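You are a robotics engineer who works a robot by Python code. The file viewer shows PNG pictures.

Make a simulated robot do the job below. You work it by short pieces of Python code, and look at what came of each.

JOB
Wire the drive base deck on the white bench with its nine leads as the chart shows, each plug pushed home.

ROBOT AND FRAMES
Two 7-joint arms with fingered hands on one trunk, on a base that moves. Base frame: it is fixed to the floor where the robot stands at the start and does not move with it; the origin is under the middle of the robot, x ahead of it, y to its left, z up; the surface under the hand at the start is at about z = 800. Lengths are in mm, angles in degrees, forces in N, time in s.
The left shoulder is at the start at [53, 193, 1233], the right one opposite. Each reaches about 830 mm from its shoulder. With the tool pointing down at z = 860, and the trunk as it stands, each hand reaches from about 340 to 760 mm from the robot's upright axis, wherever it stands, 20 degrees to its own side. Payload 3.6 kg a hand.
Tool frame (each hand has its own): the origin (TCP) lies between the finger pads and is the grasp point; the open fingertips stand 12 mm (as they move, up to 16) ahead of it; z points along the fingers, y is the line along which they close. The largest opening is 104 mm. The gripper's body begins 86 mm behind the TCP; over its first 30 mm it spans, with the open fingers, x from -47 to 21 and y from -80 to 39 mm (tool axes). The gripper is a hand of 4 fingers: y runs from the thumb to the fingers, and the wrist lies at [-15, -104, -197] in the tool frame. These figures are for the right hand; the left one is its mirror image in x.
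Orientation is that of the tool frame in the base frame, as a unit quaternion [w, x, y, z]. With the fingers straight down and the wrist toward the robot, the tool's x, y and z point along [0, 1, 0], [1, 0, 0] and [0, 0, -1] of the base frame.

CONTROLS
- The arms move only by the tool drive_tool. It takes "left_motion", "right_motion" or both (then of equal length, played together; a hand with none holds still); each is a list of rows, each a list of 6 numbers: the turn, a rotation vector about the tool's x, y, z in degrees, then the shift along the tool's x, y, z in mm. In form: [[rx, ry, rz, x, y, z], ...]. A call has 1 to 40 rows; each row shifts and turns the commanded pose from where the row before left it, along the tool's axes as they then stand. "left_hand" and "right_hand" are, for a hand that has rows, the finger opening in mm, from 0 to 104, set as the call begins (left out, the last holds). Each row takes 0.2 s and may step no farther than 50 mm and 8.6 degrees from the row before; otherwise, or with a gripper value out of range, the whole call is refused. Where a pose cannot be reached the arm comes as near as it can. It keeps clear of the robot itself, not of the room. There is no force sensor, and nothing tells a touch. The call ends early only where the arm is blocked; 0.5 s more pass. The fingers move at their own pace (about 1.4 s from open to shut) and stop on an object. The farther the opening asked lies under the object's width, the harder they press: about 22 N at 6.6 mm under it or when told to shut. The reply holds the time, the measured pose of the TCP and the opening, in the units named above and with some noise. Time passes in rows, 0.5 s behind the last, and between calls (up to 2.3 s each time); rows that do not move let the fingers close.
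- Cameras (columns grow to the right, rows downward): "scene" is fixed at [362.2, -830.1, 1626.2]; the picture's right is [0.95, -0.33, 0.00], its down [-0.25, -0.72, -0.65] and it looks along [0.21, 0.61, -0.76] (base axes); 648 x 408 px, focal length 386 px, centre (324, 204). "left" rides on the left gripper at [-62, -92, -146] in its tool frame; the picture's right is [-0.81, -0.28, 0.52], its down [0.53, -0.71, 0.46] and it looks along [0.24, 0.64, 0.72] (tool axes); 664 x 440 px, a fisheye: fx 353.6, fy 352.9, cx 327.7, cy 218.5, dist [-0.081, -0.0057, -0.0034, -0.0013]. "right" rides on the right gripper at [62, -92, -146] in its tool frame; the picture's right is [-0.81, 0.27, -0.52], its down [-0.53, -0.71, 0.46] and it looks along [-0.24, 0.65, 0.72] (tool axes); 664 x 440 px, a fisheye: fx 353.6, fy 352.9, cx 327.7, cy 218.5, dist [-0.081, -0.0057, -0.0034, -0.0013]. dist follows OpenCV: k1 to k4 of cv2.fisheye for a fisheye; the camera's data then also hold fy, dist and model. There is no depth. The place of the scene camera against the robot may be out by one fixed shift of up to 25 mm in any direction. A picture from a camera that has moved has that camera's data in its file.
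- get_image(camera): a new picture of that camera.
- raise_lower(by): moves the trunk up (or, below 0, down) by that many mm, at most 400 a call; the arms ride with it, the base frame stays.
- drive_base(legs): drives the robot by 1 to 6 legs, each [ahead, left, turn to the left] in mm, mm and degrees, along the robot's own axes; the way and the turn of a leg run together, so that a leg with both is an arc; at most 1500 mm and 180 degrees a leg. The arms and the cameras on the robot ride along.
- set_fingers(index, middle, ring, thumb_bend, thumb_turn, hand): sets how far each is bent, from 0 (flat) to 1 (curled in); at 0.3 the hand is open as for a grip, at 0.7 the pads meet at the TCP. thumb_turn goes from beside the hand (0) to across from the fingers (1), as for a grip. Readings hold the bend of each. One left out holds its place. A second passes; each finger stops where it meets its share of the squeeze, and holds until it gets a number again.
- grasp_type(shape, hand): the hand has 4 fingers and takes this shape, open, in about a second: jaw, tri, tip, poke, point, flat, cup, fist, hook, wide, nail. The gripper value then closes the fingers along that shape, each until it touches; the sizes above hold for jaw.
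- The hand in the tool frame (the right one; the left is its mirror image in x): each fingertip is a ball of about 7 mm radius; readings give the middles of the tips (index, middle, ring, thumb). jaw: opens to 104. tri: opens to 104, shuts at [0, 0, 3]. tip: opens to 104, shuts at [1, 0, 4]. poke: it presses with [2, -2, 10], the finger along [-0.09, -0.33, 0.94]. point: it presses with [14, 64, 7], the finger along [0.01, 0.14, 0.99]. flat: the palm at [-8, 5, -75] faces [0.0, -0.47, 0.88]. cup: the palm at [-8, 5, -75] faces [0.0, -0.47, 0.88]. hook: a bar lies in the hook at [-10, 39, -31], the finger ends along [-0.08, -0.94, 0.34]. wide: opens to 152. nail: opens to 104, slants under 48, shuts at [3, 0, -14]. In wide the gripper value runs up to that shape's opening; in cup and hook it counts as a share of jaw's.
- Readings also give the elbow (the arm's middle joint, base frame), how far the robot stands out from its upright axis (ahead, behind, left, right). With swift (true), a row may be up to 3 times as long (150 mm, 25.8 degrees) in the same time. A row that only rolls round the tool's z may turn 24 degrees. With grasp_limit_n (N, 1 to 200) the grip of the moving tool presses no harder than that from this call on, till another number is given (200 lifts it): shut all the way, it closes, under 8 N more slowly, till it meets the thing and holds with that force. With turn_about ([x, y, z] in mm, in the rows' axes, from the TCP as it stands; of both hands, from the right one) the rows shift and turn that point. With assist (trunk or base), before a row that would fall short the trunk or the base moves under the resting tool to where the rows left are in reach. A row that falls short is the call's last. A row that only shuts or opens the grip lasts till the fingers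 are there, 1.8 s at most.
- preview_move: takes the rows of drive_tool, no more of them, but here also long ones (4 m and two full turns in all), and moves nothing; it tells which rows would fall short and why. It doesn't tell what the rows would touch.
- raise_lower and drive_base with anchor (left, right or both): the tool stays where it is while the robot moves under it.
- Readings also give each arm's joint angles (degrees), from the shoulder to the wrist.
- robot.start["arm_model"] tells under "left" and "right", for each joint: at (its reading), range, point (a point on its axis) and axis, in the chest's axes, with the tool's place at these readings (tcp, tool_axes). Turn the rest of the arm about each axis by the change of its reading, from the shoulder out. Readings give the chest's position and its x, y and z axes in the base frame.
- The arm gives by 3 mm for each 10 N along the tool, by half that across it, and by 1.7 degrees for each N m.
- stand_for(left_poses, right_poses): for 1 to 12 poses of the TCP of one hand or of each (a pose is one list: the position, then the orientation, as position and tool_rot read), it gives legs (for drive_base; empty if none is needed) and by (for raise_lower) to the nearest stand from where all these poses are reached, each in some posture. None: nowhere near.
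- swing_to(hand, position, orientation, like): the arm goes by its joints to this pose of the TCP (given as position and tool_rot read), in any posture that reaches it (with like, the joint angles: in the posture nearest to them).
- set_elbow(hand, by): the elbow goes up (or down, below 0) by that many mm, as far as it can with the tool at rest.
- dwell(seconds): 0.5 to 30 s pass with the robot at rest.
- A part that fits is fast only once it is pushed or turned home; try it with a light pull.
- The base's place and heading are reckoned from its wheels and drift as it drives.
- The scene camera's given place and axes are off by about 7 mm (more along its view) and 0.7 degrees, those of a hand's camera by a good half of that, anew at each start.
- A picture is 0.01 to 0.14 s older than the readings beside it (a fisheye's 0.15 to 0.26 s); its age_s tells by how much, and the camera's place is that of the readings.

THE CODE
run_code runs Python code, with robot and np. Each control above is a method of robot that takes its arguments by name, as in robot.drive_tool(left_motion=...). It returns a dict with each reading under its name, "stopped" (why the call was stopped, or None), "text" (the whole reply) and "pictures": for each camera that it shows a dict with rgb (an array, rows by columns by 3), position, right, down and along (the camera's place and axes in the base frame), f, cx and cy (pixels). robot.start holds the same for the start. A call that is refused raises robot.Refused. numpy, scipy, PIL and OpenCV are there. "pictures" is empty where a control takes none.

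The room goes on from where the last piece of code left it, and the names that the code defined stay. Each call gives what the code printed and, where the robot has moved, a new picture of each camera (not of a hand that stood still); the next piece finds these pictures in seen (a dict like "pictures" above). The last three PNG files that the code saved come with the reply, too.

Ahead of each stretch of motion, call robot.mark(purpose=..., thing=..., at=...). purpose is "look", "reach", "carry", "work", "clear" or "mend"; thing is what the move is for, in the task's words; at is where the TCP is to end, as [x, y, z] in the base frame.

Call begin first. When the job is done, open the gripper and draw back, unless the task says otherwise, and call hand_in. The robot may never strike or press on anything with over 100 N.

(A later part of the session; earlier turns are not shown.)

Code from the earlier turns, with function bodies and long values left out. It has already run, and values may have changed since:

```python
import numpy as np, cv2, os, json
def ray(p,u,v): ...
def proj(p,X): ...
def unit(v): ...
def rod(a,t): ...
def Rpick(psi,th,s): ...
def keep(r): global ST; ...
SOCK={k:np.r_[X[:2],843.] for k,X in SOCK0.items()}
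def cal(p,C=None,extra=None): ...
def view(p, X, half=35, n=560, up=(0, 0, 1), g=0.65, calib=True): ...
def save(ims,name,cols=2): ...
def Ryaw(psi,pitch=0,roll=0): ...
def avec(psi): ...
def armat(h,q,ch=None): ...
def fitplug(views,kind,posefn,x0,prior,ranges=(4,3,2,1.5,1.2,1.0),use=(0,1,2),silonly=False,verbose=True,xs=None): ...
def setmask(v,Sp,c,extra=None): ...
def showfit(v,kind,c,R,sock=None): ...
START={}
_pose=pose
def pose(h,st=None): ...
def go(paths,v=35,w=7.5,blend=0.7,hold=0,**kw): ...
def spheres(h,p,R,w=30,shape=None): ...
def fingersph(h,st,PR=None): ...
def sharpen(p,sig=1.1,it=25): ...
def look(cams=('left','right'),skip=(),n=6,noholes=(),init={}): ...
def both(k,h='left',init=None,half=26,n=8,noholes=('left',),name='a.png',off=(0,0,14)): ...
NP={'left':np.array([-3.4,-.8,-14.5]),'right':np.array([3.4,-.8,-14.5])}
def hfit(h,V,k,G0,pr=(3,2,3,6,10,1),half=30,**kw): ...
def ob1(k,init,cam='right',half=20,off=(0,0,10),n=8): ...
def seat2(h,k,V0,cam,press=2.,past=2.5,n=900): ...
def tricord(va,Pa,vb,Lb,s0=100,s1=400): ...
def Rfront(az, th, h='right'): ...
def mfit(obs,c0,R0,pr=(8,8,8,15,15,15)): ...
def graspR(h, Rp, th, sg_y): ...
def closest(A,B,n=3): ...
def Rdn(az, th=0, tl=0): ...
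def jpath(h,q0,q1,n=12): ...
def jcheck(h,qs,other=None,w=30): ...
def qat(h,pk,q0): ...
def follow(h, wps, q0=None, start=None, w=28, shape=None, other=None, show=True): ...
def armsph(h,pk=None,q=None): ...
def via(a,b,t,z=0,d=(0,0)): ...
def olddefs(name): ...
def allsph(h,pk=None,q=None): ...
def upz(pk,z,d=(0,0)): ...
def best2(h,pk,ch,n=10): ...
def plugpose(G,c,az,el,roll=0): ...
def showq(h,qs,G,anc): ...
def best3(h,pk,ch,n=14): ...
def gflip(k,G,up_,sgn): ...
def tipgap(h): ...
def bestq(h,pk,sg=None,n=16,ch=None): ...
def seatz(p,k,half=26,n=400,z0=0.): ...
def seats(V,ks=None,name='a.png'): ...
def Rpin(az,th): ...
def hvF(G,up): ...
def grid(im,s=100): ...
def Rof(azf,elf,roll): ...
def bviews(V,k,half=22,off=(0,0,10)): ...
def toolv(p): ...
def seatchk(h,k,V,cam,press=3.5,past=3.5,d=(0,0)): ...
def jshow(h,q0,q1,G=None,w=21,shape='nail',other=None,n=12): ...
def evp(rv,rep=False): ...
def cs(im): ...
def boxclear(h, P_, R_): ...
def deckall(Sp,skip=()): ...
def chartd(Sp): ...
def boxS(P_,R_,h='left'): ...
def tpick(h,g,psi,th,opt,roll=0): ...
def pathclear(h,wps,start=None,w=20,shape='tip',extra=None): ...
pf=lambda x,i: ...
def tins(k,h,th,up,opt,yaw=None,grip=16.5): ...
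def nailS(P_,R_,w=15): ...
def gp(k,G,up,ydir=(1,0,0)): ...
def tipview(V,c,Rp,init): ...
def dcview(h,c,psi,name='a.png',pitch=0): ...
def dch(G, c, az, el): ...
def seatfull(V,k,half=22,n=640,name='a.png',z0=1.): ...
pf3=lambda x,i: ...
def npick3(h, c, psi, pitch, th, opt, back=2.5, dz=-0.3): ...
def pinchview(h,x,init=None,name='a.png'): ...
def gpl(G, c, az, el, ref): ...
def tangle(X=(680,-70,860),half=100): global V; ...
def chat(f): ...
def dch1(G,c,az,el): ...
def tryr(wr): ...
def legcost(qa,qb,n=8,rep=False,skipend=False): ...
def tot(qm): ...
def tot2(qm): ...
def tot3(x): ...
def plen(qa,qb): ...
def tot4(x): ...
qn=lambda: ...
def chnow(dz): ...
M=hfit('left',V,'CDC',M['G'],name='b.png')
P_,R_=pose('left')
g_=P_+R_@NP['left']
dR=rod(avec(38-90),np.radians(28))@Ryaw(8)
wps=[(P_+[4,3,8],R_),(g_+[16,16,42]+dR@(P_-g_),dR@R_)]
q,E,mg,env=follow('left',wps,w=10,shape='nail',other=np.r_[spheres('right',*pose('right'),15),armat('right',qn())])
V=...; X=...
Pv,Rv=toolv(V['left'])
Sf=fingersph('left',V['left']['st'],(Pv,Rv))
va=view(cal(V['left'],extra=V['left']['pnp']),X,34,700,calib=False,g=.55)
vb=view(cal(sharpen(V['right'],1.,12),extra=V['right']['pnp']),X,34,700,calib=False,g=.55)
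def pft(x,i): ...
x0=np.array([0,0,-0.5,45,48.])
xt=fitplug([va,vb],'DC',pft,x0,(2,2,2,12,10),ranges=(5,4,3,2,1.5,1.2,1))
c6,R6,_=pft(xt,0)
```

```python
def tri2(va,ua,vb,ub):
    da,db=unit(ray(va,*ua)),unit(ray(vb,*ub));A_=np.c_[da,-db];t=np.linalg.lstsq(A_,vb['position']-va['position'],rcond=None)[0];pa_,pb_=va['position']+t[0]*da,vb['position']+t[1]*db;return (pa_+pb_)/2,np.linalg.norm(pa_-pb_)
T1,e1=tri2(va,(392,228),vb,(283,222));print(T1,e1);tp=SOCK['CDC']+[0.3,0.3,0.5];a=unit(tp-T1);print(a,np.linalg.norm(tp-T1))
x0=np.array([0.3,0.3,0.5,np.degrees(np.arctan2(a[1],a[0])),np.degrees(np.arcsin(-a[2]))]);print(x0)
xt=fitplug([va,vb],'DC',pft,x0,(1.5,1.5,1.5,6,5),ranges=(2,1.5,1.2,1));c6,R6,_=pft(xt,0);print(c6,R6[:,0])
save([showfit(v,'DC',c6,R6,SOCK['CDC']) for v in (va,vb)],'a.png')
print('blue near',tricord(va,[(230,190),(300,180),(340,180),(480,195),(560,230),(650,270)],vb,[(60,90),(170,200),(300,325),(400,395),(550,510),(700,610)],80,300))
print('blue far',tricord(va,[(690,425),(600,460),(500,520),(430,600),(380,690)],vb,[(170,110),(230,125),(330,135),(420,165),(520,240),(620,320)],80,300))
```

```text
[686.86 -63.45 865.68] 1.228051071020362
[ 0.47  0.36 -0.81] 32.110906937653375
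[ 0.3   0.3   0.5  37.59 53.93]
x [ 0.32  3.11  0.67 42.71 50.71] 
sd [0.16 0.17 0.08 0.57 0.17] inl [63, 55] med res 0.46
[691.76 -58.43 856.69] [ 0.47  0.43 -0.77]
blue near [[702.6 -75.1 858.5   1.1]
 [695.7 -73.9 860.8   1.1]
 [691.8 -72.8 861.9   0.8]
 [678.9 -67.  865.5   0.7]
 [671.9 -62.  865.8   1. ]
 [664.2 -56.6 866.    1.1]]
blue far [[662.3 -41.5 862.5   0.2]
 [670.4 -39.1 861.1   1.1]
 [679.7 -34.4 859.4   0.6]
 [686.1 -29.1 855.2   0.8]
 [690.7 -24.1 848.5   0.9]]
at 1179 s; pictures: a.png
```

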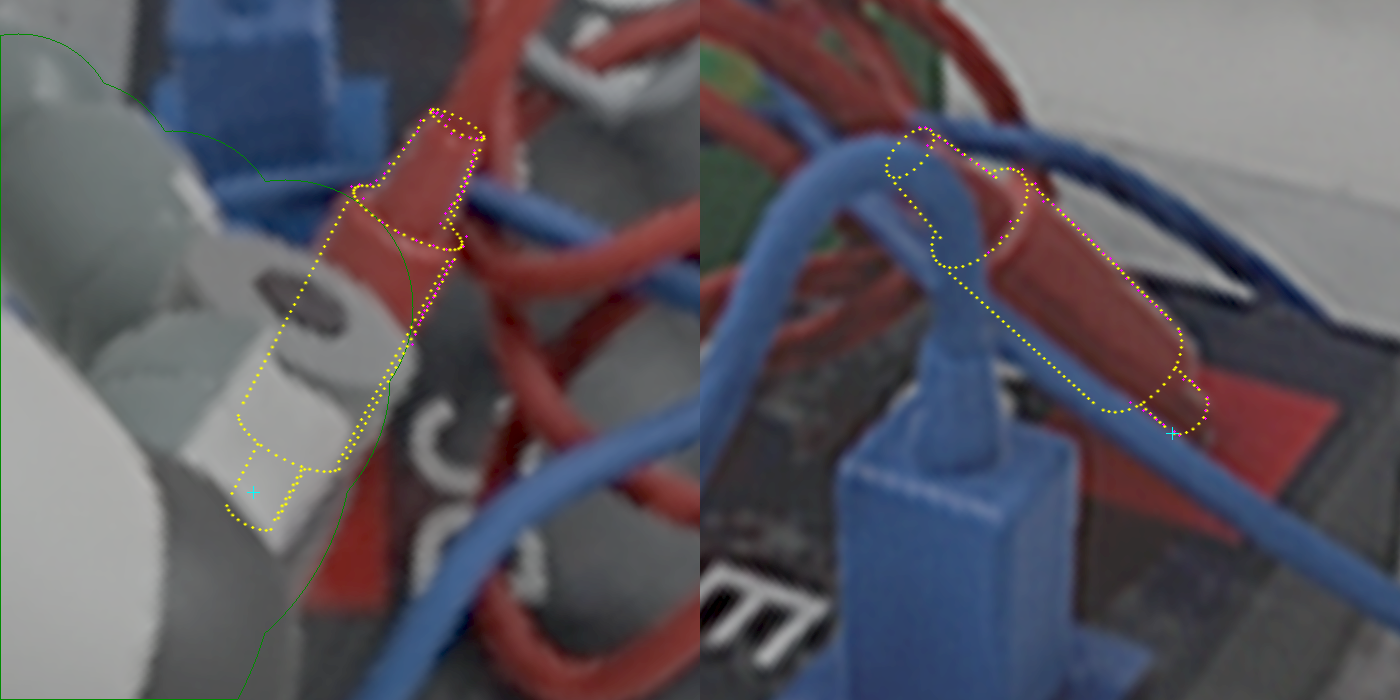

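```python
c6=np.array([693,-58.8,855.6]);ps6,pt6=42.,51.
def regrip(c,psi,pitch,th=16,back=3.,deep=1.0):
    dR=rod(avec(psi+90),np.radians(pitch));R=dR@Rpick(psi,th,-1);a=dR@avec(psi);g=np.array(c)-back*a+deep*(dR@np.array([0,0,-1.]));return g-R@np.array([-3.4,-1.2,-14.5]),R
pk=regrip(c6,ps6,pt6);off=Pv-_pose('left')[0];print(off,'theta',np.degrees(np.arcsin(-pk[1][2,2])),deckall(nailS(*pk,17)))
Pc,_=pose('left');bias=Pc-_pose('left')[0];print(bias)
pre=(pk[0]-off-pk[1][:,2]*15,pk[1]);othR=np.r_[spheres('right',*pose('right'),15),armat('right',qn())]
q,E,mg,env=follow('left',[pre,(pk[0]-off,pk[1])],w=17,shape='nail',other=othR)
robot.mark(purpose='reach',thing='red DC plug leaning in COMPUTER DC',at=pk[0].round().tolist())
go({'left':[pre]},v=7,w=4,hold=1,left_hand=17)
def look6(xt):
    global V,va,vb,Pv,Rv
    V=look(n=8,init={c:V[c]['pnp'] for c in V},noholes=('left','right'));Pv,Rv=toolv(V['left']);Sf=fingersph('left',V['left']['st'],(Pv,Rv));X=SOCK['CDC']+[-8,-6,15]
    va=view(cal(V['left'],extra=V['left']['pnp']),X,32,800,calib=False,g=.55);vb=view(cal(sharpen(V['right'],1.,12),extra=V['right']['pnp']),X,32,800,calib=False,g=.55)
    for v in (va,vb): setmask(v,Sf,pft(xt,0)[0])
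    xt=fitplug([va,vb],'DC',pft,xt,(1.5,1.5,1.5,6,6),ranges=(3,2,1.5,1.2,1));c,R,_=pft(xt,0);F=np.array(ST['left_fingertips']);tips=[Pv+Rv@F[i] for i in (0,3)]
    ims=[]
    for v in (va,vb):
        im=showfit(v,'DC',c,R,SOCK['CDC'])
        for t in np.linspace(0,1,15): u=proj(v,tips[0]*t+tips[1]*(1-t));cv2.circle(im,(int(u[0]),int(u[1])),3,(0,255,0),-1)
        ims.append(im)
    save(ims,'a.png');m=R.T@((tips[0]+tips[1])/2-c);print('c',c,'mid along/across/above',m.round(1),'vis-kin',Pv-_pose('left')[0]);return xt,c,R,m
xt,c6,R6,m=look6(np.array([1.5,2,-0.3,42,51.]))
```

```text
[-2.28  0.24 -2.03] theta 55.000000000000014 {'mod': (6, 2), 'E': (2, 4)}
[ 0.98  0.11 -2.41]
n 5 err 0.0 margin 23 {'chart': 50, 'bench': 30, 'deck': 4} body 241 other 58 q [ 72  39 -27  86  93 -85 -12] elbow [441. 167. 930.]
left at [694.  -59.4 857.8] err [-2.39  0.26  0.01] 0.24 deg w 17.0 q [ 74.  40. -28.  85.  94. -85. -12.] elbow [443.5, 173.3, 939.7] t 1180.9
left 0 851 med 0.35 [-0.27  0.47  0.01  1.59  1.37  1.32] sd [0.17 0.14 0.21]
right 0 291 med 0.47 [ 0.15  0.14  0.15 -3.68  5.59 -0.04] sd [0.27 0.35 0.51]
x [ 1.44  2.12  0.83 39.71 50.51] 
sd [0.17 0.17 0.09 0.58 0.18] inl [61, 48] med res 0.50
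c [692.36 -58.91 856.8 ] mid along/across/above [-7.3 -1.  15.7] vis-kin [0.11 0.62 1.59]
at 1181 s; pictures: scene, left, a.png
```

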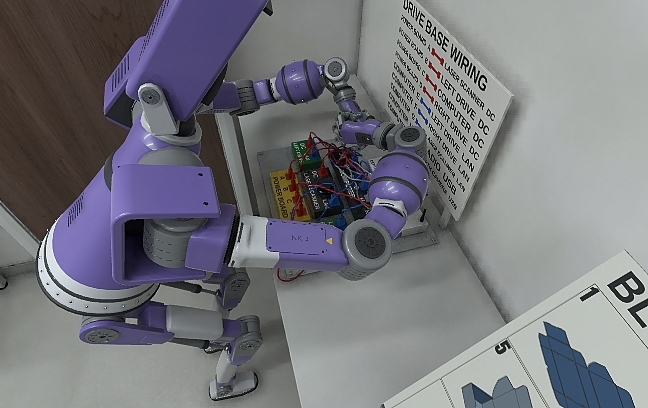

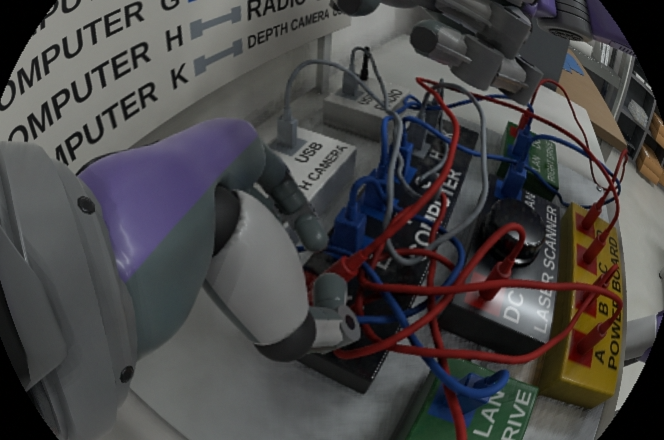

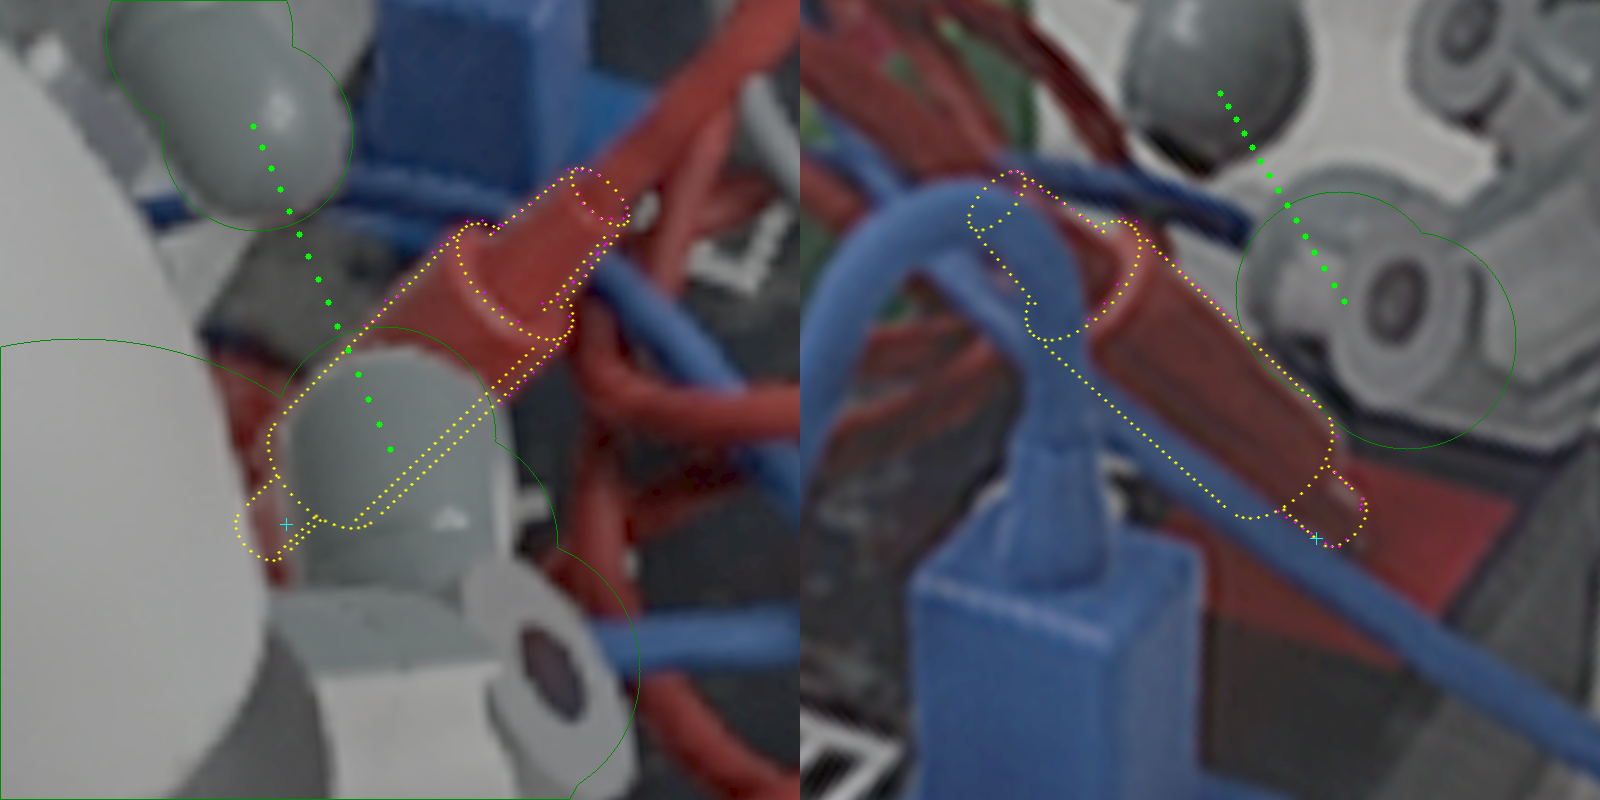

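```python
P_,R_=pose('left');g_=P_+R_@NP['left'];dR=Ryaw(4);P2=g_+dR@(P_-g_);d=R6@np.array([4.8,1.6,-16.7]);print(d)
go({'left':[(P2+d*.5,dR@R_),(P2+d,dR@R_)]},v=3.5,hold=1);xt,c6,R6,m=look6(xt)
```

```text
[ -8.59  -5.05 -14.33]
left at [688.3 -63.6 845.2] err [0.19 1.35 1.74] 0.35 deg w 17.0 q [ 70.  41. -27.  90.  92. -81.  -8.] elbow [429.9, 177.5, 928.2] t 1182.6
left 0 949 med 0.40 [-0.09 -0.02 -0.02 -1.56 -0.31 -0.37] sd [0.15 0.12 0.18]
right 0 275 med 0.43 [ 0.05  0.1   0.1  -3.82  5.79  0.3 ] sd [0.3  0.34 0.46]
x [-0.06  2.6   0.11 39.26 49.82] 
sd [0.21 0.52 0.26 1.14 0.72] inl [22, 8] med res 0.17
c [690.64 -58.48 855.92] mid along/across/above [-2.4 -1.2  0.1] vis-kin [-2.22 -0.77 -0.49]
at 1183 s; pictures: scene, left, a.png
```

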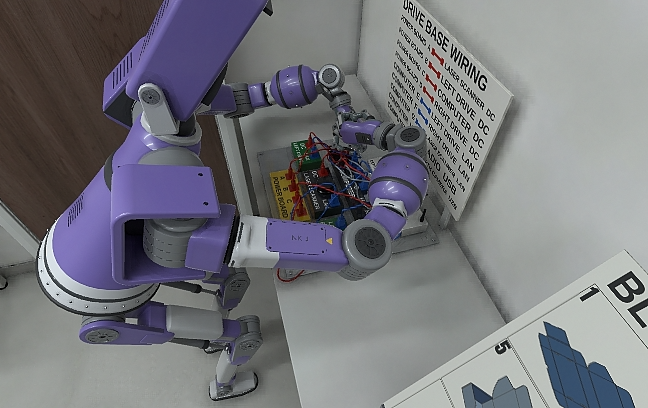

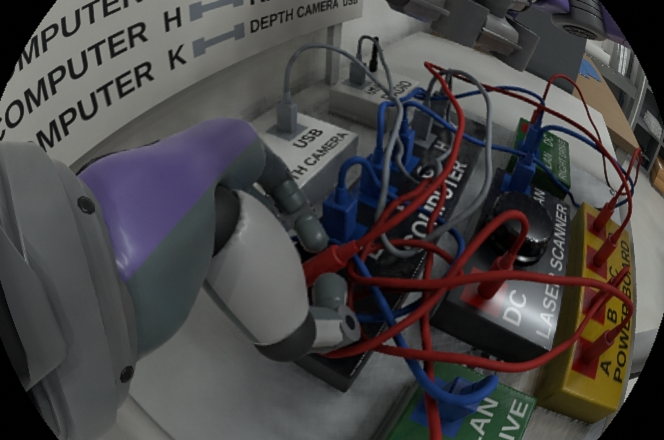

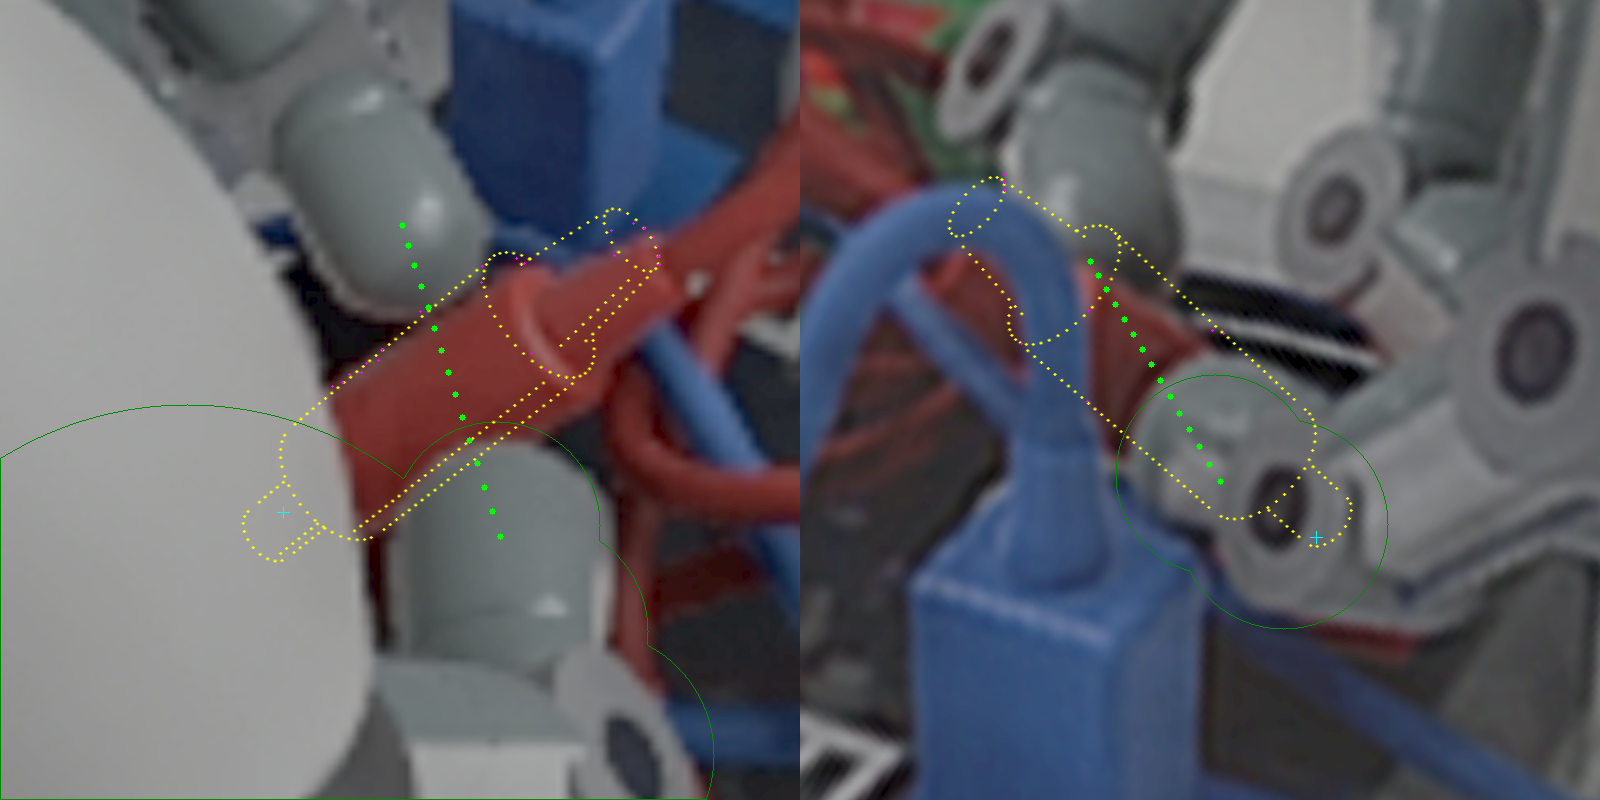

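```python
Sf=fingersph('left',V['left']['st'],(Pv,Rv));F=np.array(ST['left_fingertips']);tips=[Pv+Rv@F[i] for i in (0,3)]
vb2=dict(vb);vb2['wt']=.6
xt=fitplug([va,vb2],'DC',pft,np.array([1.2,1.8,0,40,41.]),(.7,.7,.5,6,6),ranges=(2,1.5,1.2,1));c6,R6,_=pft(xt,0);m=R6.T@((tips[0]+tips[1])/2-c6);print(c6,m,np.round(tips,1))
save([showfit(v,'DC',c6,R6,SOCK['CDC']) for v in (va,vb)],'a.png')
```

```text
x [ 1.97  2.23  0.44 38.79 40.07] 
sd [0.12 0.4  0.27 0.67 0.55] inl [56, 15] med res 0.48
[690.57 -60.39 853.64] [-2.8   0.28  3.08] [[701.3 -72.1 856.8]
 [679.2 -48.5 858.7]]
at 1183 s; pictures: a.png
```

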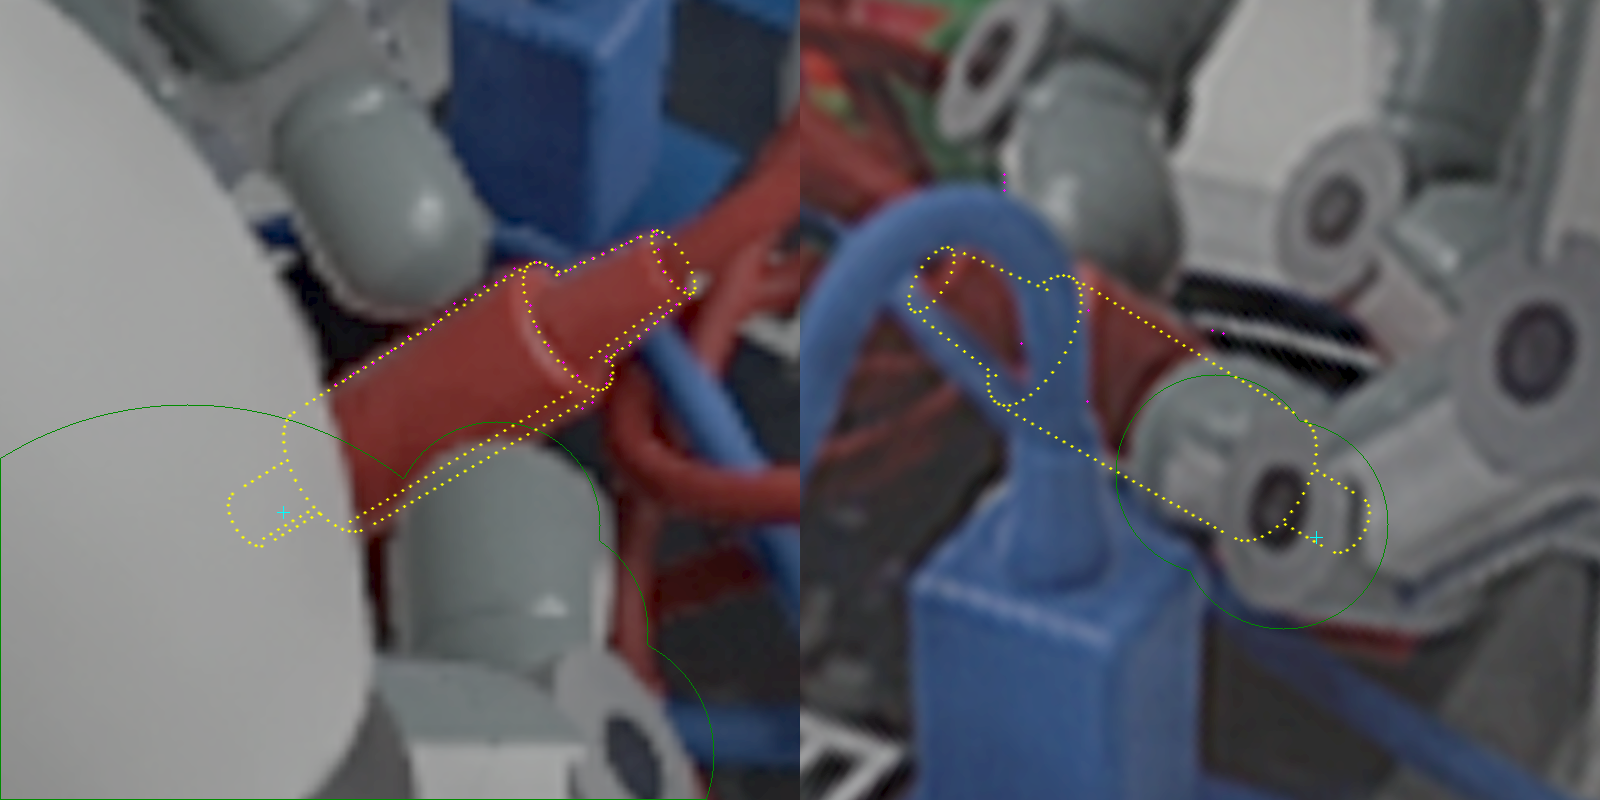

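```python
P_,R_=pose('left');g_=P_+R_@NP['left'];dR=rod(avec(46-90),np.radians(10));P2=g_+dR@(P_-g_);d=R6@np.array([0.6,0,-4.9]);print(d,np.degrees(np.arcsin(-(dR@R_)[2,2])))
q,E,mg,env=follow('left',[(P2+d,dR@R_)],w=17,shape='nail',other=othR)
go({'left':[(P2+d,dR@R_)]},v=2.5,w=2.5,hold=1);xt,c6,R6,m=look6(xt+[0,0,0,0,-3])
```

```text
[-2.1  -1.69 -4.14] 65.00000000000001
n 4 err 0.0 margin 34 {'door': 57, 'bench': 28, 'deck': 2} body 247 other 50 q [ 69  43 -28  97  85 -78  -6] elbow [423. 184. 932.]
left at [687.8 -64.6 841.6] err [0.07 0.25 3.02] 0.45 deg w 17.4 q [ 69.  43. -28.  97.  85. -78.  -6.] elbow [426.8, 185.2, 932.4] t 1184.3
left 0 989 med 0.36 [-0.11  0.04 -0.03 -0.61  0.42 -0.6 ] sd [0.13 0.11 0.15]
right 0 274 med 0.44 [ 0.11  0.35  0.28 -3.01  5.87  0.06] sd [0.31 0.33 0.48]
x [ 2.39  3.43  2.67 38.32 32.53] 
sd [0.24 0.32 0.23 0.9  0.46] inl [13, 29] med res 0.13
c [689.57 -60.13 853.57] mid along/across/above [-1.4  0.1  0.5] vis-kin [-1.68  0.96 -1.23]
at 1184 s; pictures: scene, left, a.png
```

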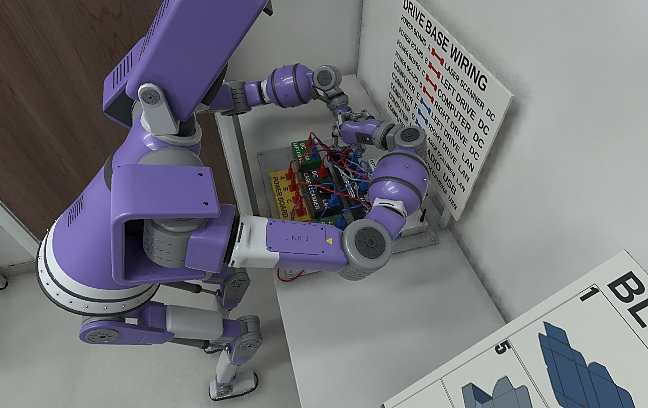

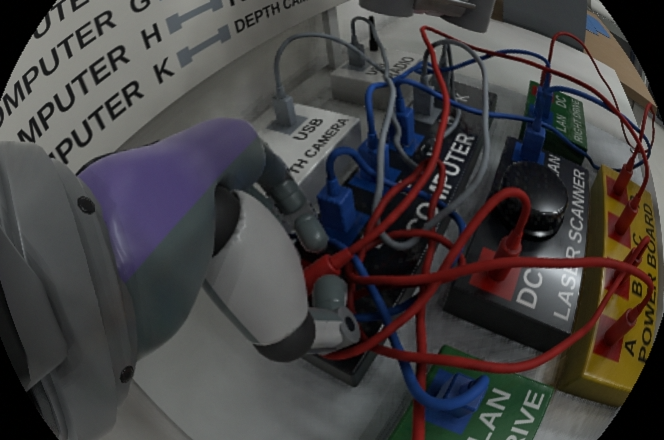

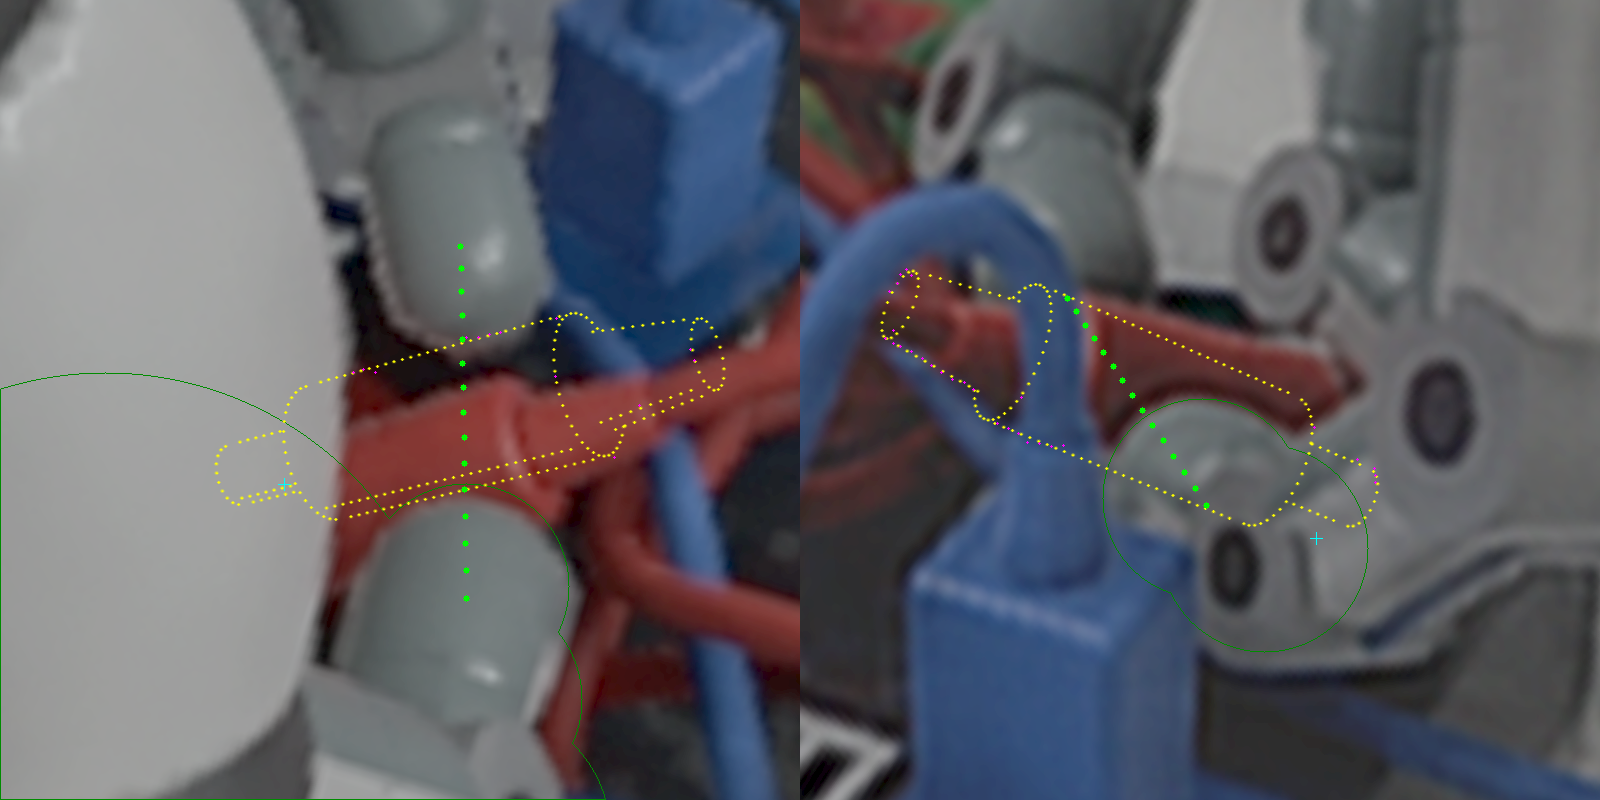

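```python
F=np.array(ST['left_fingertips']);tips=[Pv+Rv@F[i] for i in (0,3)]
T1,e1=tri2(va,(522,448),vb,(272,362));T2,e2=tri2(va,(640,412),vb,(152,325));print(T1,e1,T2,e2);a=unit(T1-T2);print(a)
x0=np.r_[T1+a*12.5,np.degrees(np.arctan2(a[1],a[0])),np.degrees(np.arcsin(-a[2]))];print(x0)
x7=fitplug([va,vb],'DC',pf3,np.r_[x0[:3],50,20],(2,2,2,8,8),ranges=(3,2,1.5,1.2,1));c6,R6,_=pf3(x7,0);m=R6.T@((tips[0]+tips[1])/2-c6);print(c6,m,np.round(tips,1),'tip',c6+R6[:,0]*21.7)
save([showfit(v,'DC',c6,R6,SOCK['CDC']) for v in (va,vb)],'a.png')
```

```text
[682.93 -60.52 856.33] 0.7742175457229379 [676.27 -66.78 861.55] 0.18444784146371043
[ 0.63  0.59 -0.5 ]
[690.85 -53.1  850.13  43.19  29.74]
x [689.15 -53.02 850.91  50.32  25.27] 
sd [0.08 0.07 0.06 0.4  0.26] inl [57, 52] med res 0.54
[689.15 -53.02 850.91] [-7.17 -4.58  0.9 ] [[700.6 -72.5 854.8]
 [677.  -48.7 854.8]] tip [701.67 -37.92 841.65]
at 1184 s; pictures: a.png
```

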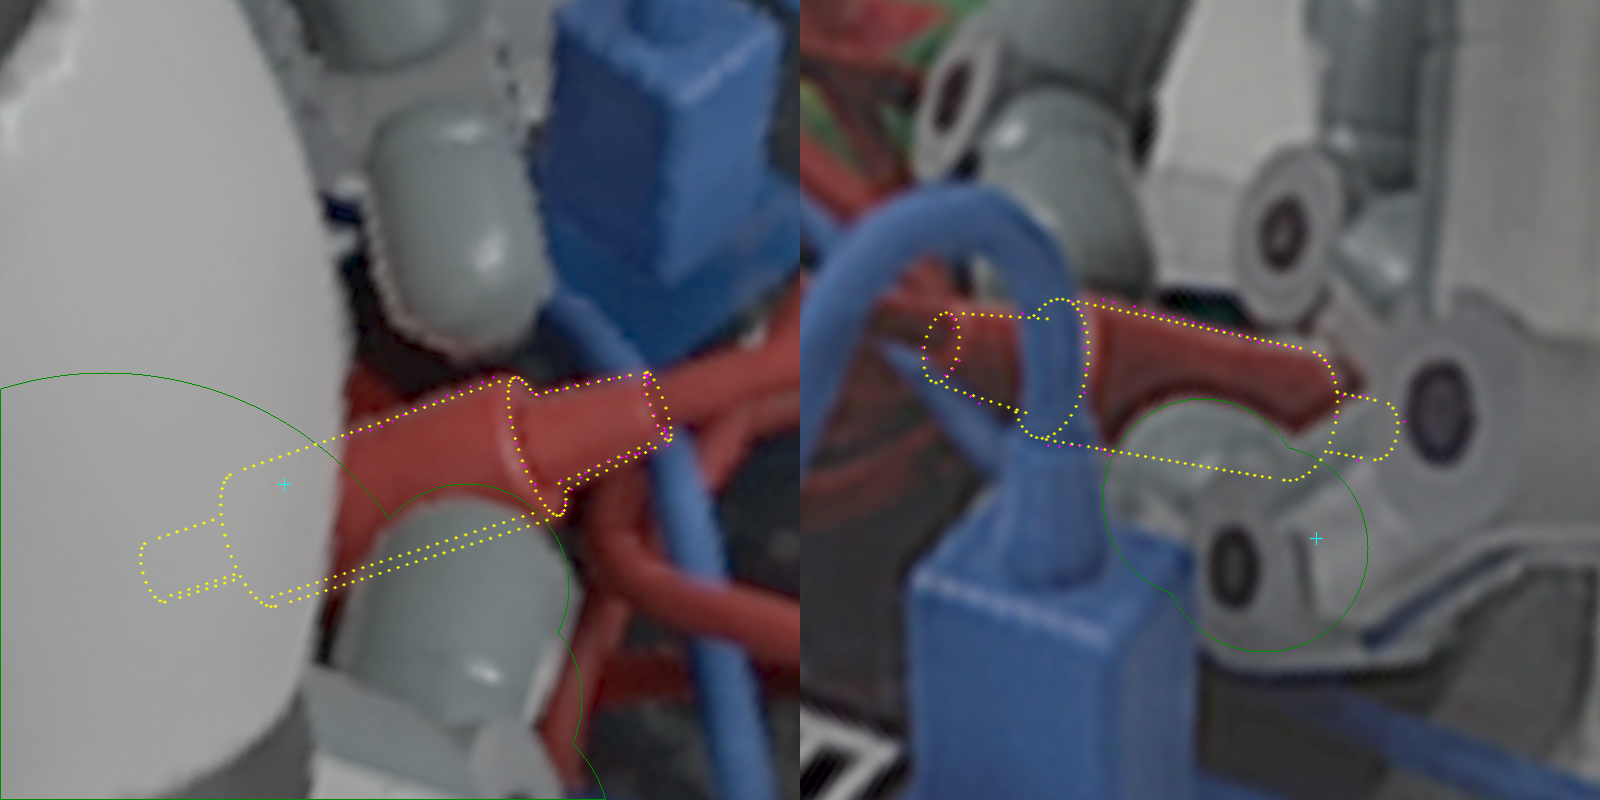

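```python
START.pop('left',None);Pc=pose('left')[0];print(Pc)
START['left']=(np.array([687.8,-64.6,841.6])-[0.07,0.25,3.02],_pose('left')[1])
P_,R_=pose('left');g_=P_+R_@NP['left'];dR=Ryaw(3)@rod(avec(46-90),np.radians(7));P2=g_+dR@(P_-g_);d=R6@np.array([4.6,4.4,-1.8])+[0,0,2.0];print(d)
q,E,mg,env=follow('left',[(P2+d,dR@R_)],w=17,shape='nail',other=othR)
go({'left':[(P_+[-1.5,2,2.5],R_),(P2+d,dR@R_)]},v=2.5,w=2.5,hold=1)
def look7(x7,pr=(2,2,2,6,6)):
    global V,va,vb,Pv,Rv
    V=look(n=8,init={c:V[c]['pnp'] for c in V},noholes=('left','right'));Pv,Rv=toolv(V['left']);Sf=fingersph('left',V['left']['st'],(Pv,Rv));X=x7[:3]
    va=view(cal(V['left'],extra=V['left']['pnp']),X,32,800,calib=False,g=.55);vb=view(cal(sharpen(V['right'],1.,12),extra=V['right']['pnp']),X,32,800,calib=False,g=.55)
    for v in (va,vb): setmask(v,Sf,X)
    x=fitplug([va,vb],'DC',pf3,x7,pr,ranges=(4,3,2,1.5,1.2,1));c,R,_=pf3(x,0);F=np.array(ST['left_fingertips']);tips=[Pv+Rv@F[i] for i in (0,3)];ims=[]
    for v in (va,vb):
        im=showfit(v,'DC',c,R,SOCK['CDC'])
        for t in np.linspace(0,1,15): u=proj(v,tips[0]*t+tips[1]*(1-t));cv2.circle(im,(int(u[0]),int(u[1])),3,(0,255,0),-1)
        ims.append(im)
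    save(ims,'a.png');m=R.T@((tips[0]+tips[1])/2-c);print('mid along/across/above',m.round(1),'tips',np.round(tips,1).tolist());return x,c,R,m
x7,c6,R6,m=look7(x7)
```

```text
[687.8 -64.6 841.6]
[-1.22  5.42 -1.59]
n 4 err 0.0 margin 37 {'door': 49, 'bench': 30, 'deck': 1} body 250 other 44 q [ 67  46 -29 104  78 -75  -2] elbow [414. 194. 935.]
left at [685.8 -57.9 838.7] err [-2.03  0.25  1.98] 0.48 deg w 16.2 q [ 67.  46. -29. 104.  77. -76.  -1.] elbow [412.5, 194.1, 935.9] t 1186.1
left 0 960 med 0.30 [-0.16 -0.02 -0.04  0.57  0.66  0.01] sd [0.12 0.1  0.14]
right 0 280 med 0.42 [ 0.06  0.21  0.15 -3.63  5.99  0.02] sd [0.28 0.34 0.45]
x [687.9  -53.27 853.35  43.44  21.25] 
sd [0.1  0.11 0.08 0.49 0.26] inl [30, 50] med res 0.34
mid along/across/above [-2.3 -0.4 -0.6] tips [[698.1, -65.3, 853.7], [674.8, -45.2, 853.5]]
at 1186 s; pictures: scene, left, a.png
```

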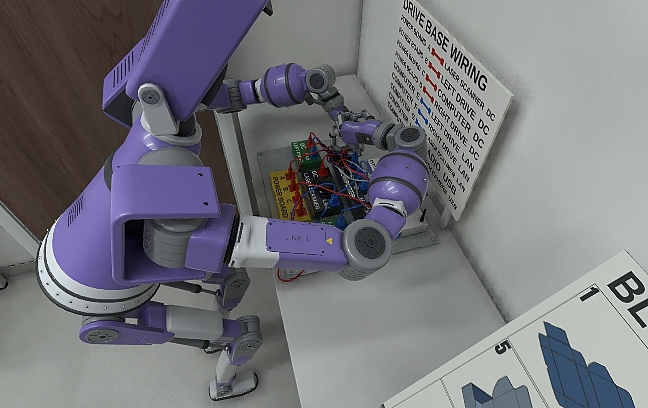

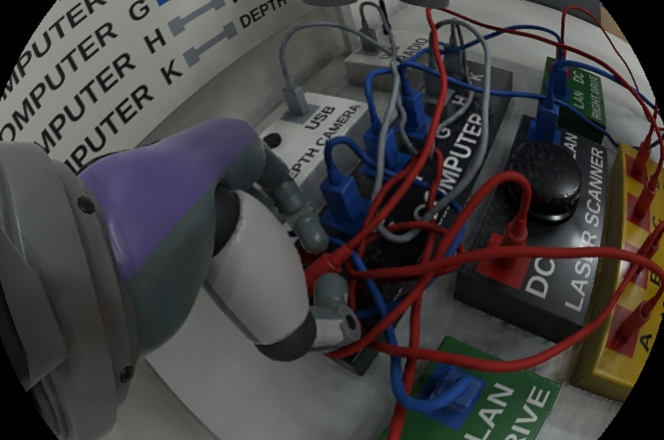

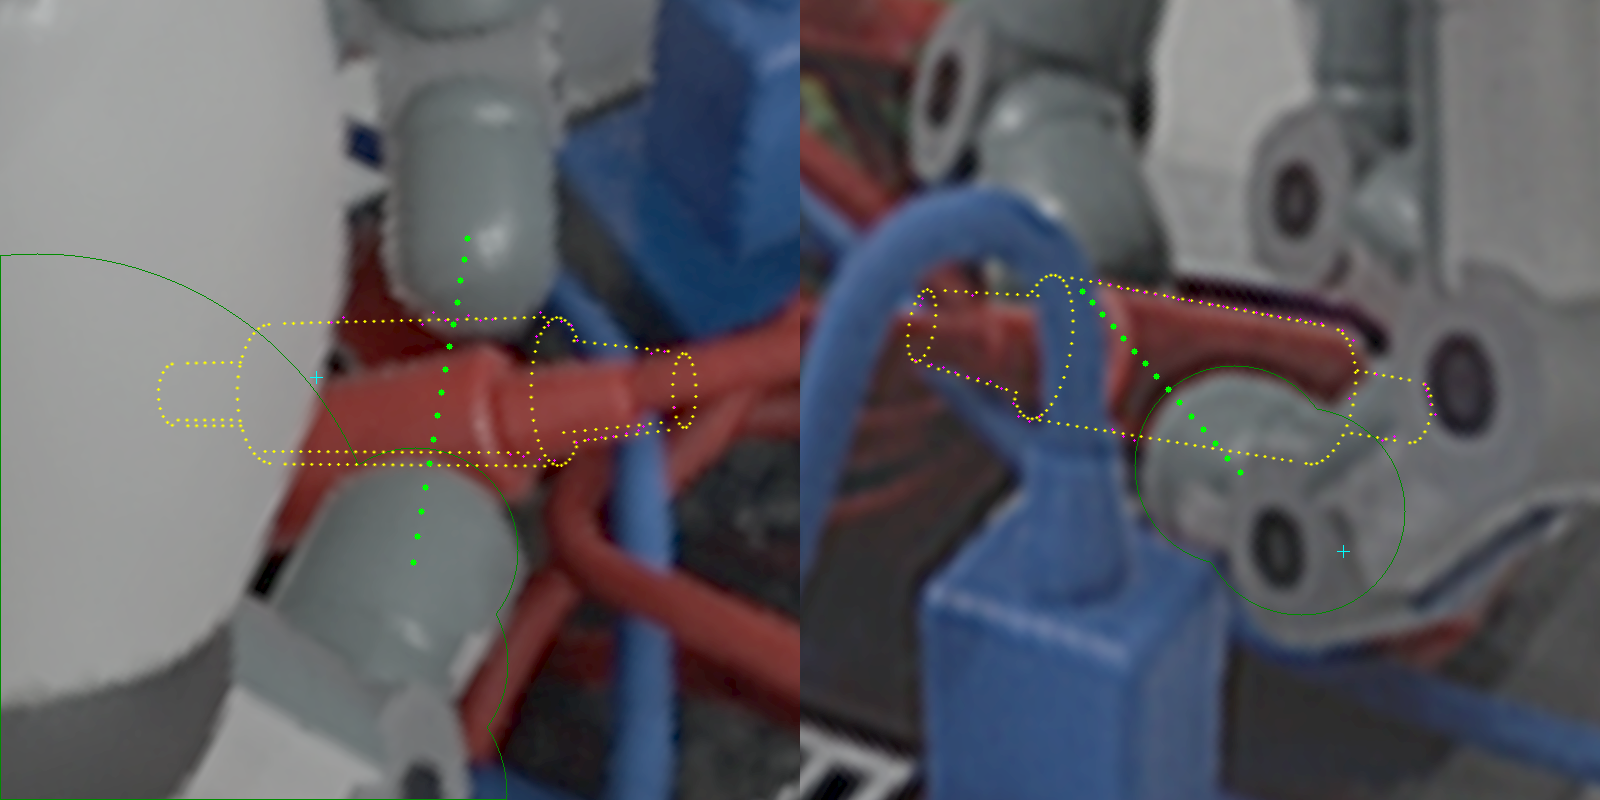

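```python
F=np.array(ST['left_fingertips']);tips=[Pv+Rv@F[i] for i in (0,3)]
T1,e1=tri2(va,(503,420),vb,(302,355));T2,e2=tri2(va,(628,398),vb,(190,330));print(T1,e1,T2,e2);a=unit(T1-T2)
x0=np.r_[T1+a*12.5,np.degrees(np.arctan2(a[1],a[0])),np.degrees(np.arcsin(-a[2]))];print(x0)
x7=fitplug([va,vb],'DC',pf3,np.r_[T1+12.5*Ryaw(53,22)[:,0],53,22],(1.5,1.5,1.5,6,6),ranges=(2,1.5,1.2,1));c6,R6,_=pf3(x7,0);m=R6.T@((tips[0]+tips[1])/2-c6);print(c6,m,np.round(tips,1),'tip',c6+R6[:,0]*21.7)
save([showfit(v,'DC',c6,R6,SOCK['CDC']) for v in (va,vb)],'a.png')
```

```text
[681.66 -56.96 855.09] 1.539793431494279 [675.79 -64.16 859.81] 1.4409579151545917
[688.69 -48.31 849.43  50.85  26.91]
x [687.28 -47.46 849.75  56.07  24.54] 
sd [0.08 0.07 0.05 0.38 0.22] inl [51, 61] med res 0.40
[687.28 -47.46 849.75] [-7.91 -3.66  0.62] [[698.1 -65.3 853.7]
 [674.8 -45.2 853.5]] tip [698.3  -31.08 840.74]
at 1186 s; pictures: a.png
```

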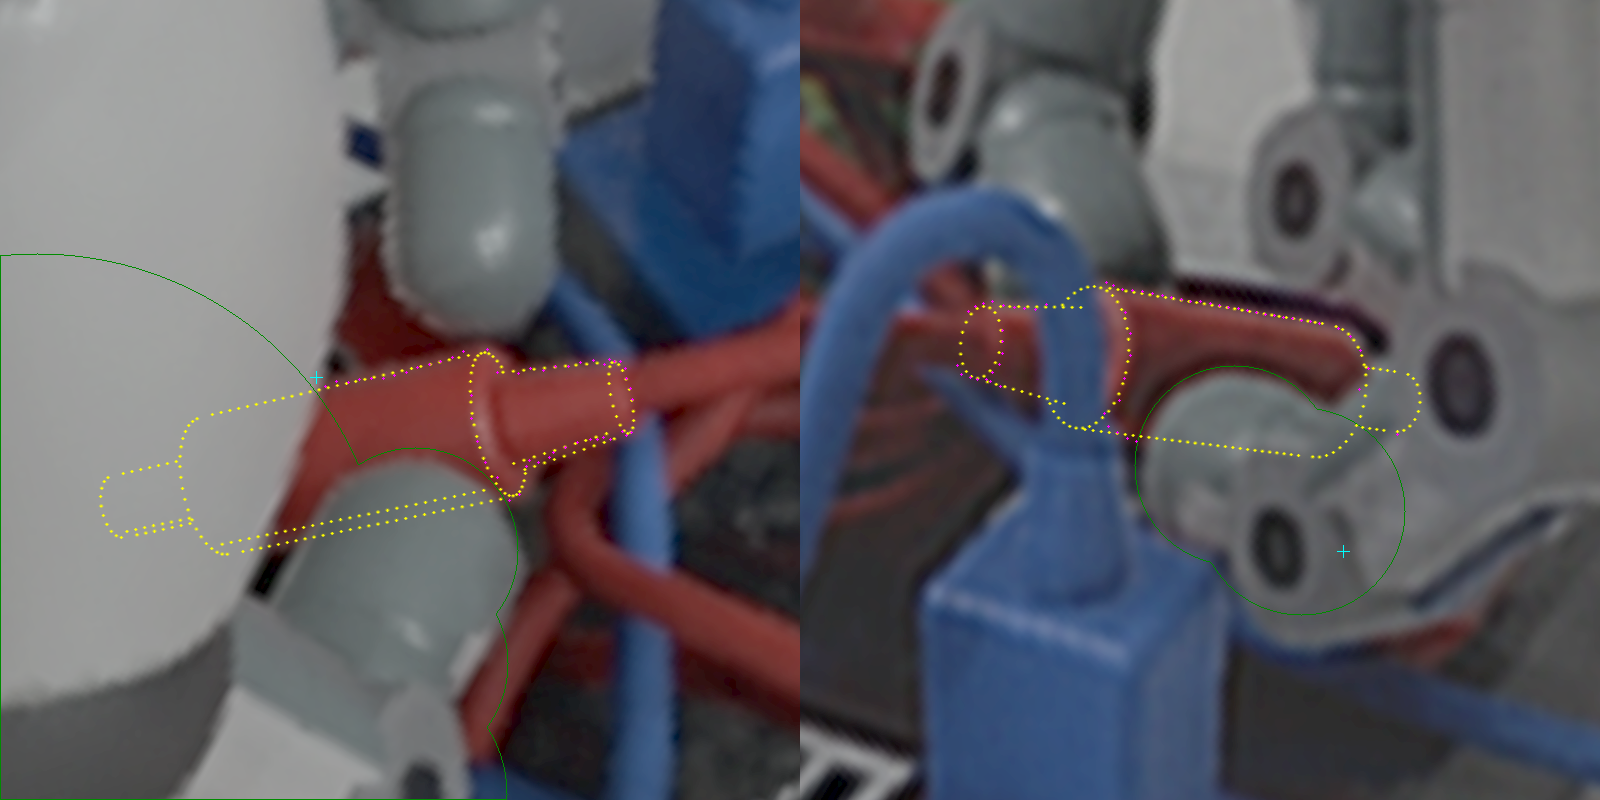

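```python
P_,R_=pose('left');g_=P_+R_@NP['left'];dR=Ryaw(4);P2=g_+dR@(P_-g_);d=R6@np.array([4.2,0,-1.2]);print(d)
go({'left':[(P2+d,dR@R_)]},v=2.5,w=2.5,hold=1)
x7,c6,R6,m=look7(x7+np.r_[R6[:,0]*1.5,0,0])
```

```text
[ 1.85  2.76 -2.84]
left at [688.4 -55.  835.9] err [-1.39  0.41  2.01] 0.47 deg w 17.0 q [ 66.  46. -28. 106.  75. -74.   3.] elbow [408.3, 199.7, 932.9] t 1187.6
left 0 941 med 0.30 [ 0.02  0.05  0.04 -0.23  0.49  0.08] sd [0.11 0.09 0.13]
right 0 259 med 0.41 [ 0.01  0.3   0.29 -3.04  5.97  0.15] sd [0.3  0.34 0.47]
x [688.87 -44.57 848.95  60.38  19.55] 
sd [0.07 0.07 0.05 0.31 0.2 ] inl [51, 72] med res 0.48
mid along/across/above [-7.4 -3.4 -1.6] tips [[700.8, -62.8, 849.2], [675.5, -42.7, 850.6]]
at 1188 s; pictures: scene, left, a.png
```

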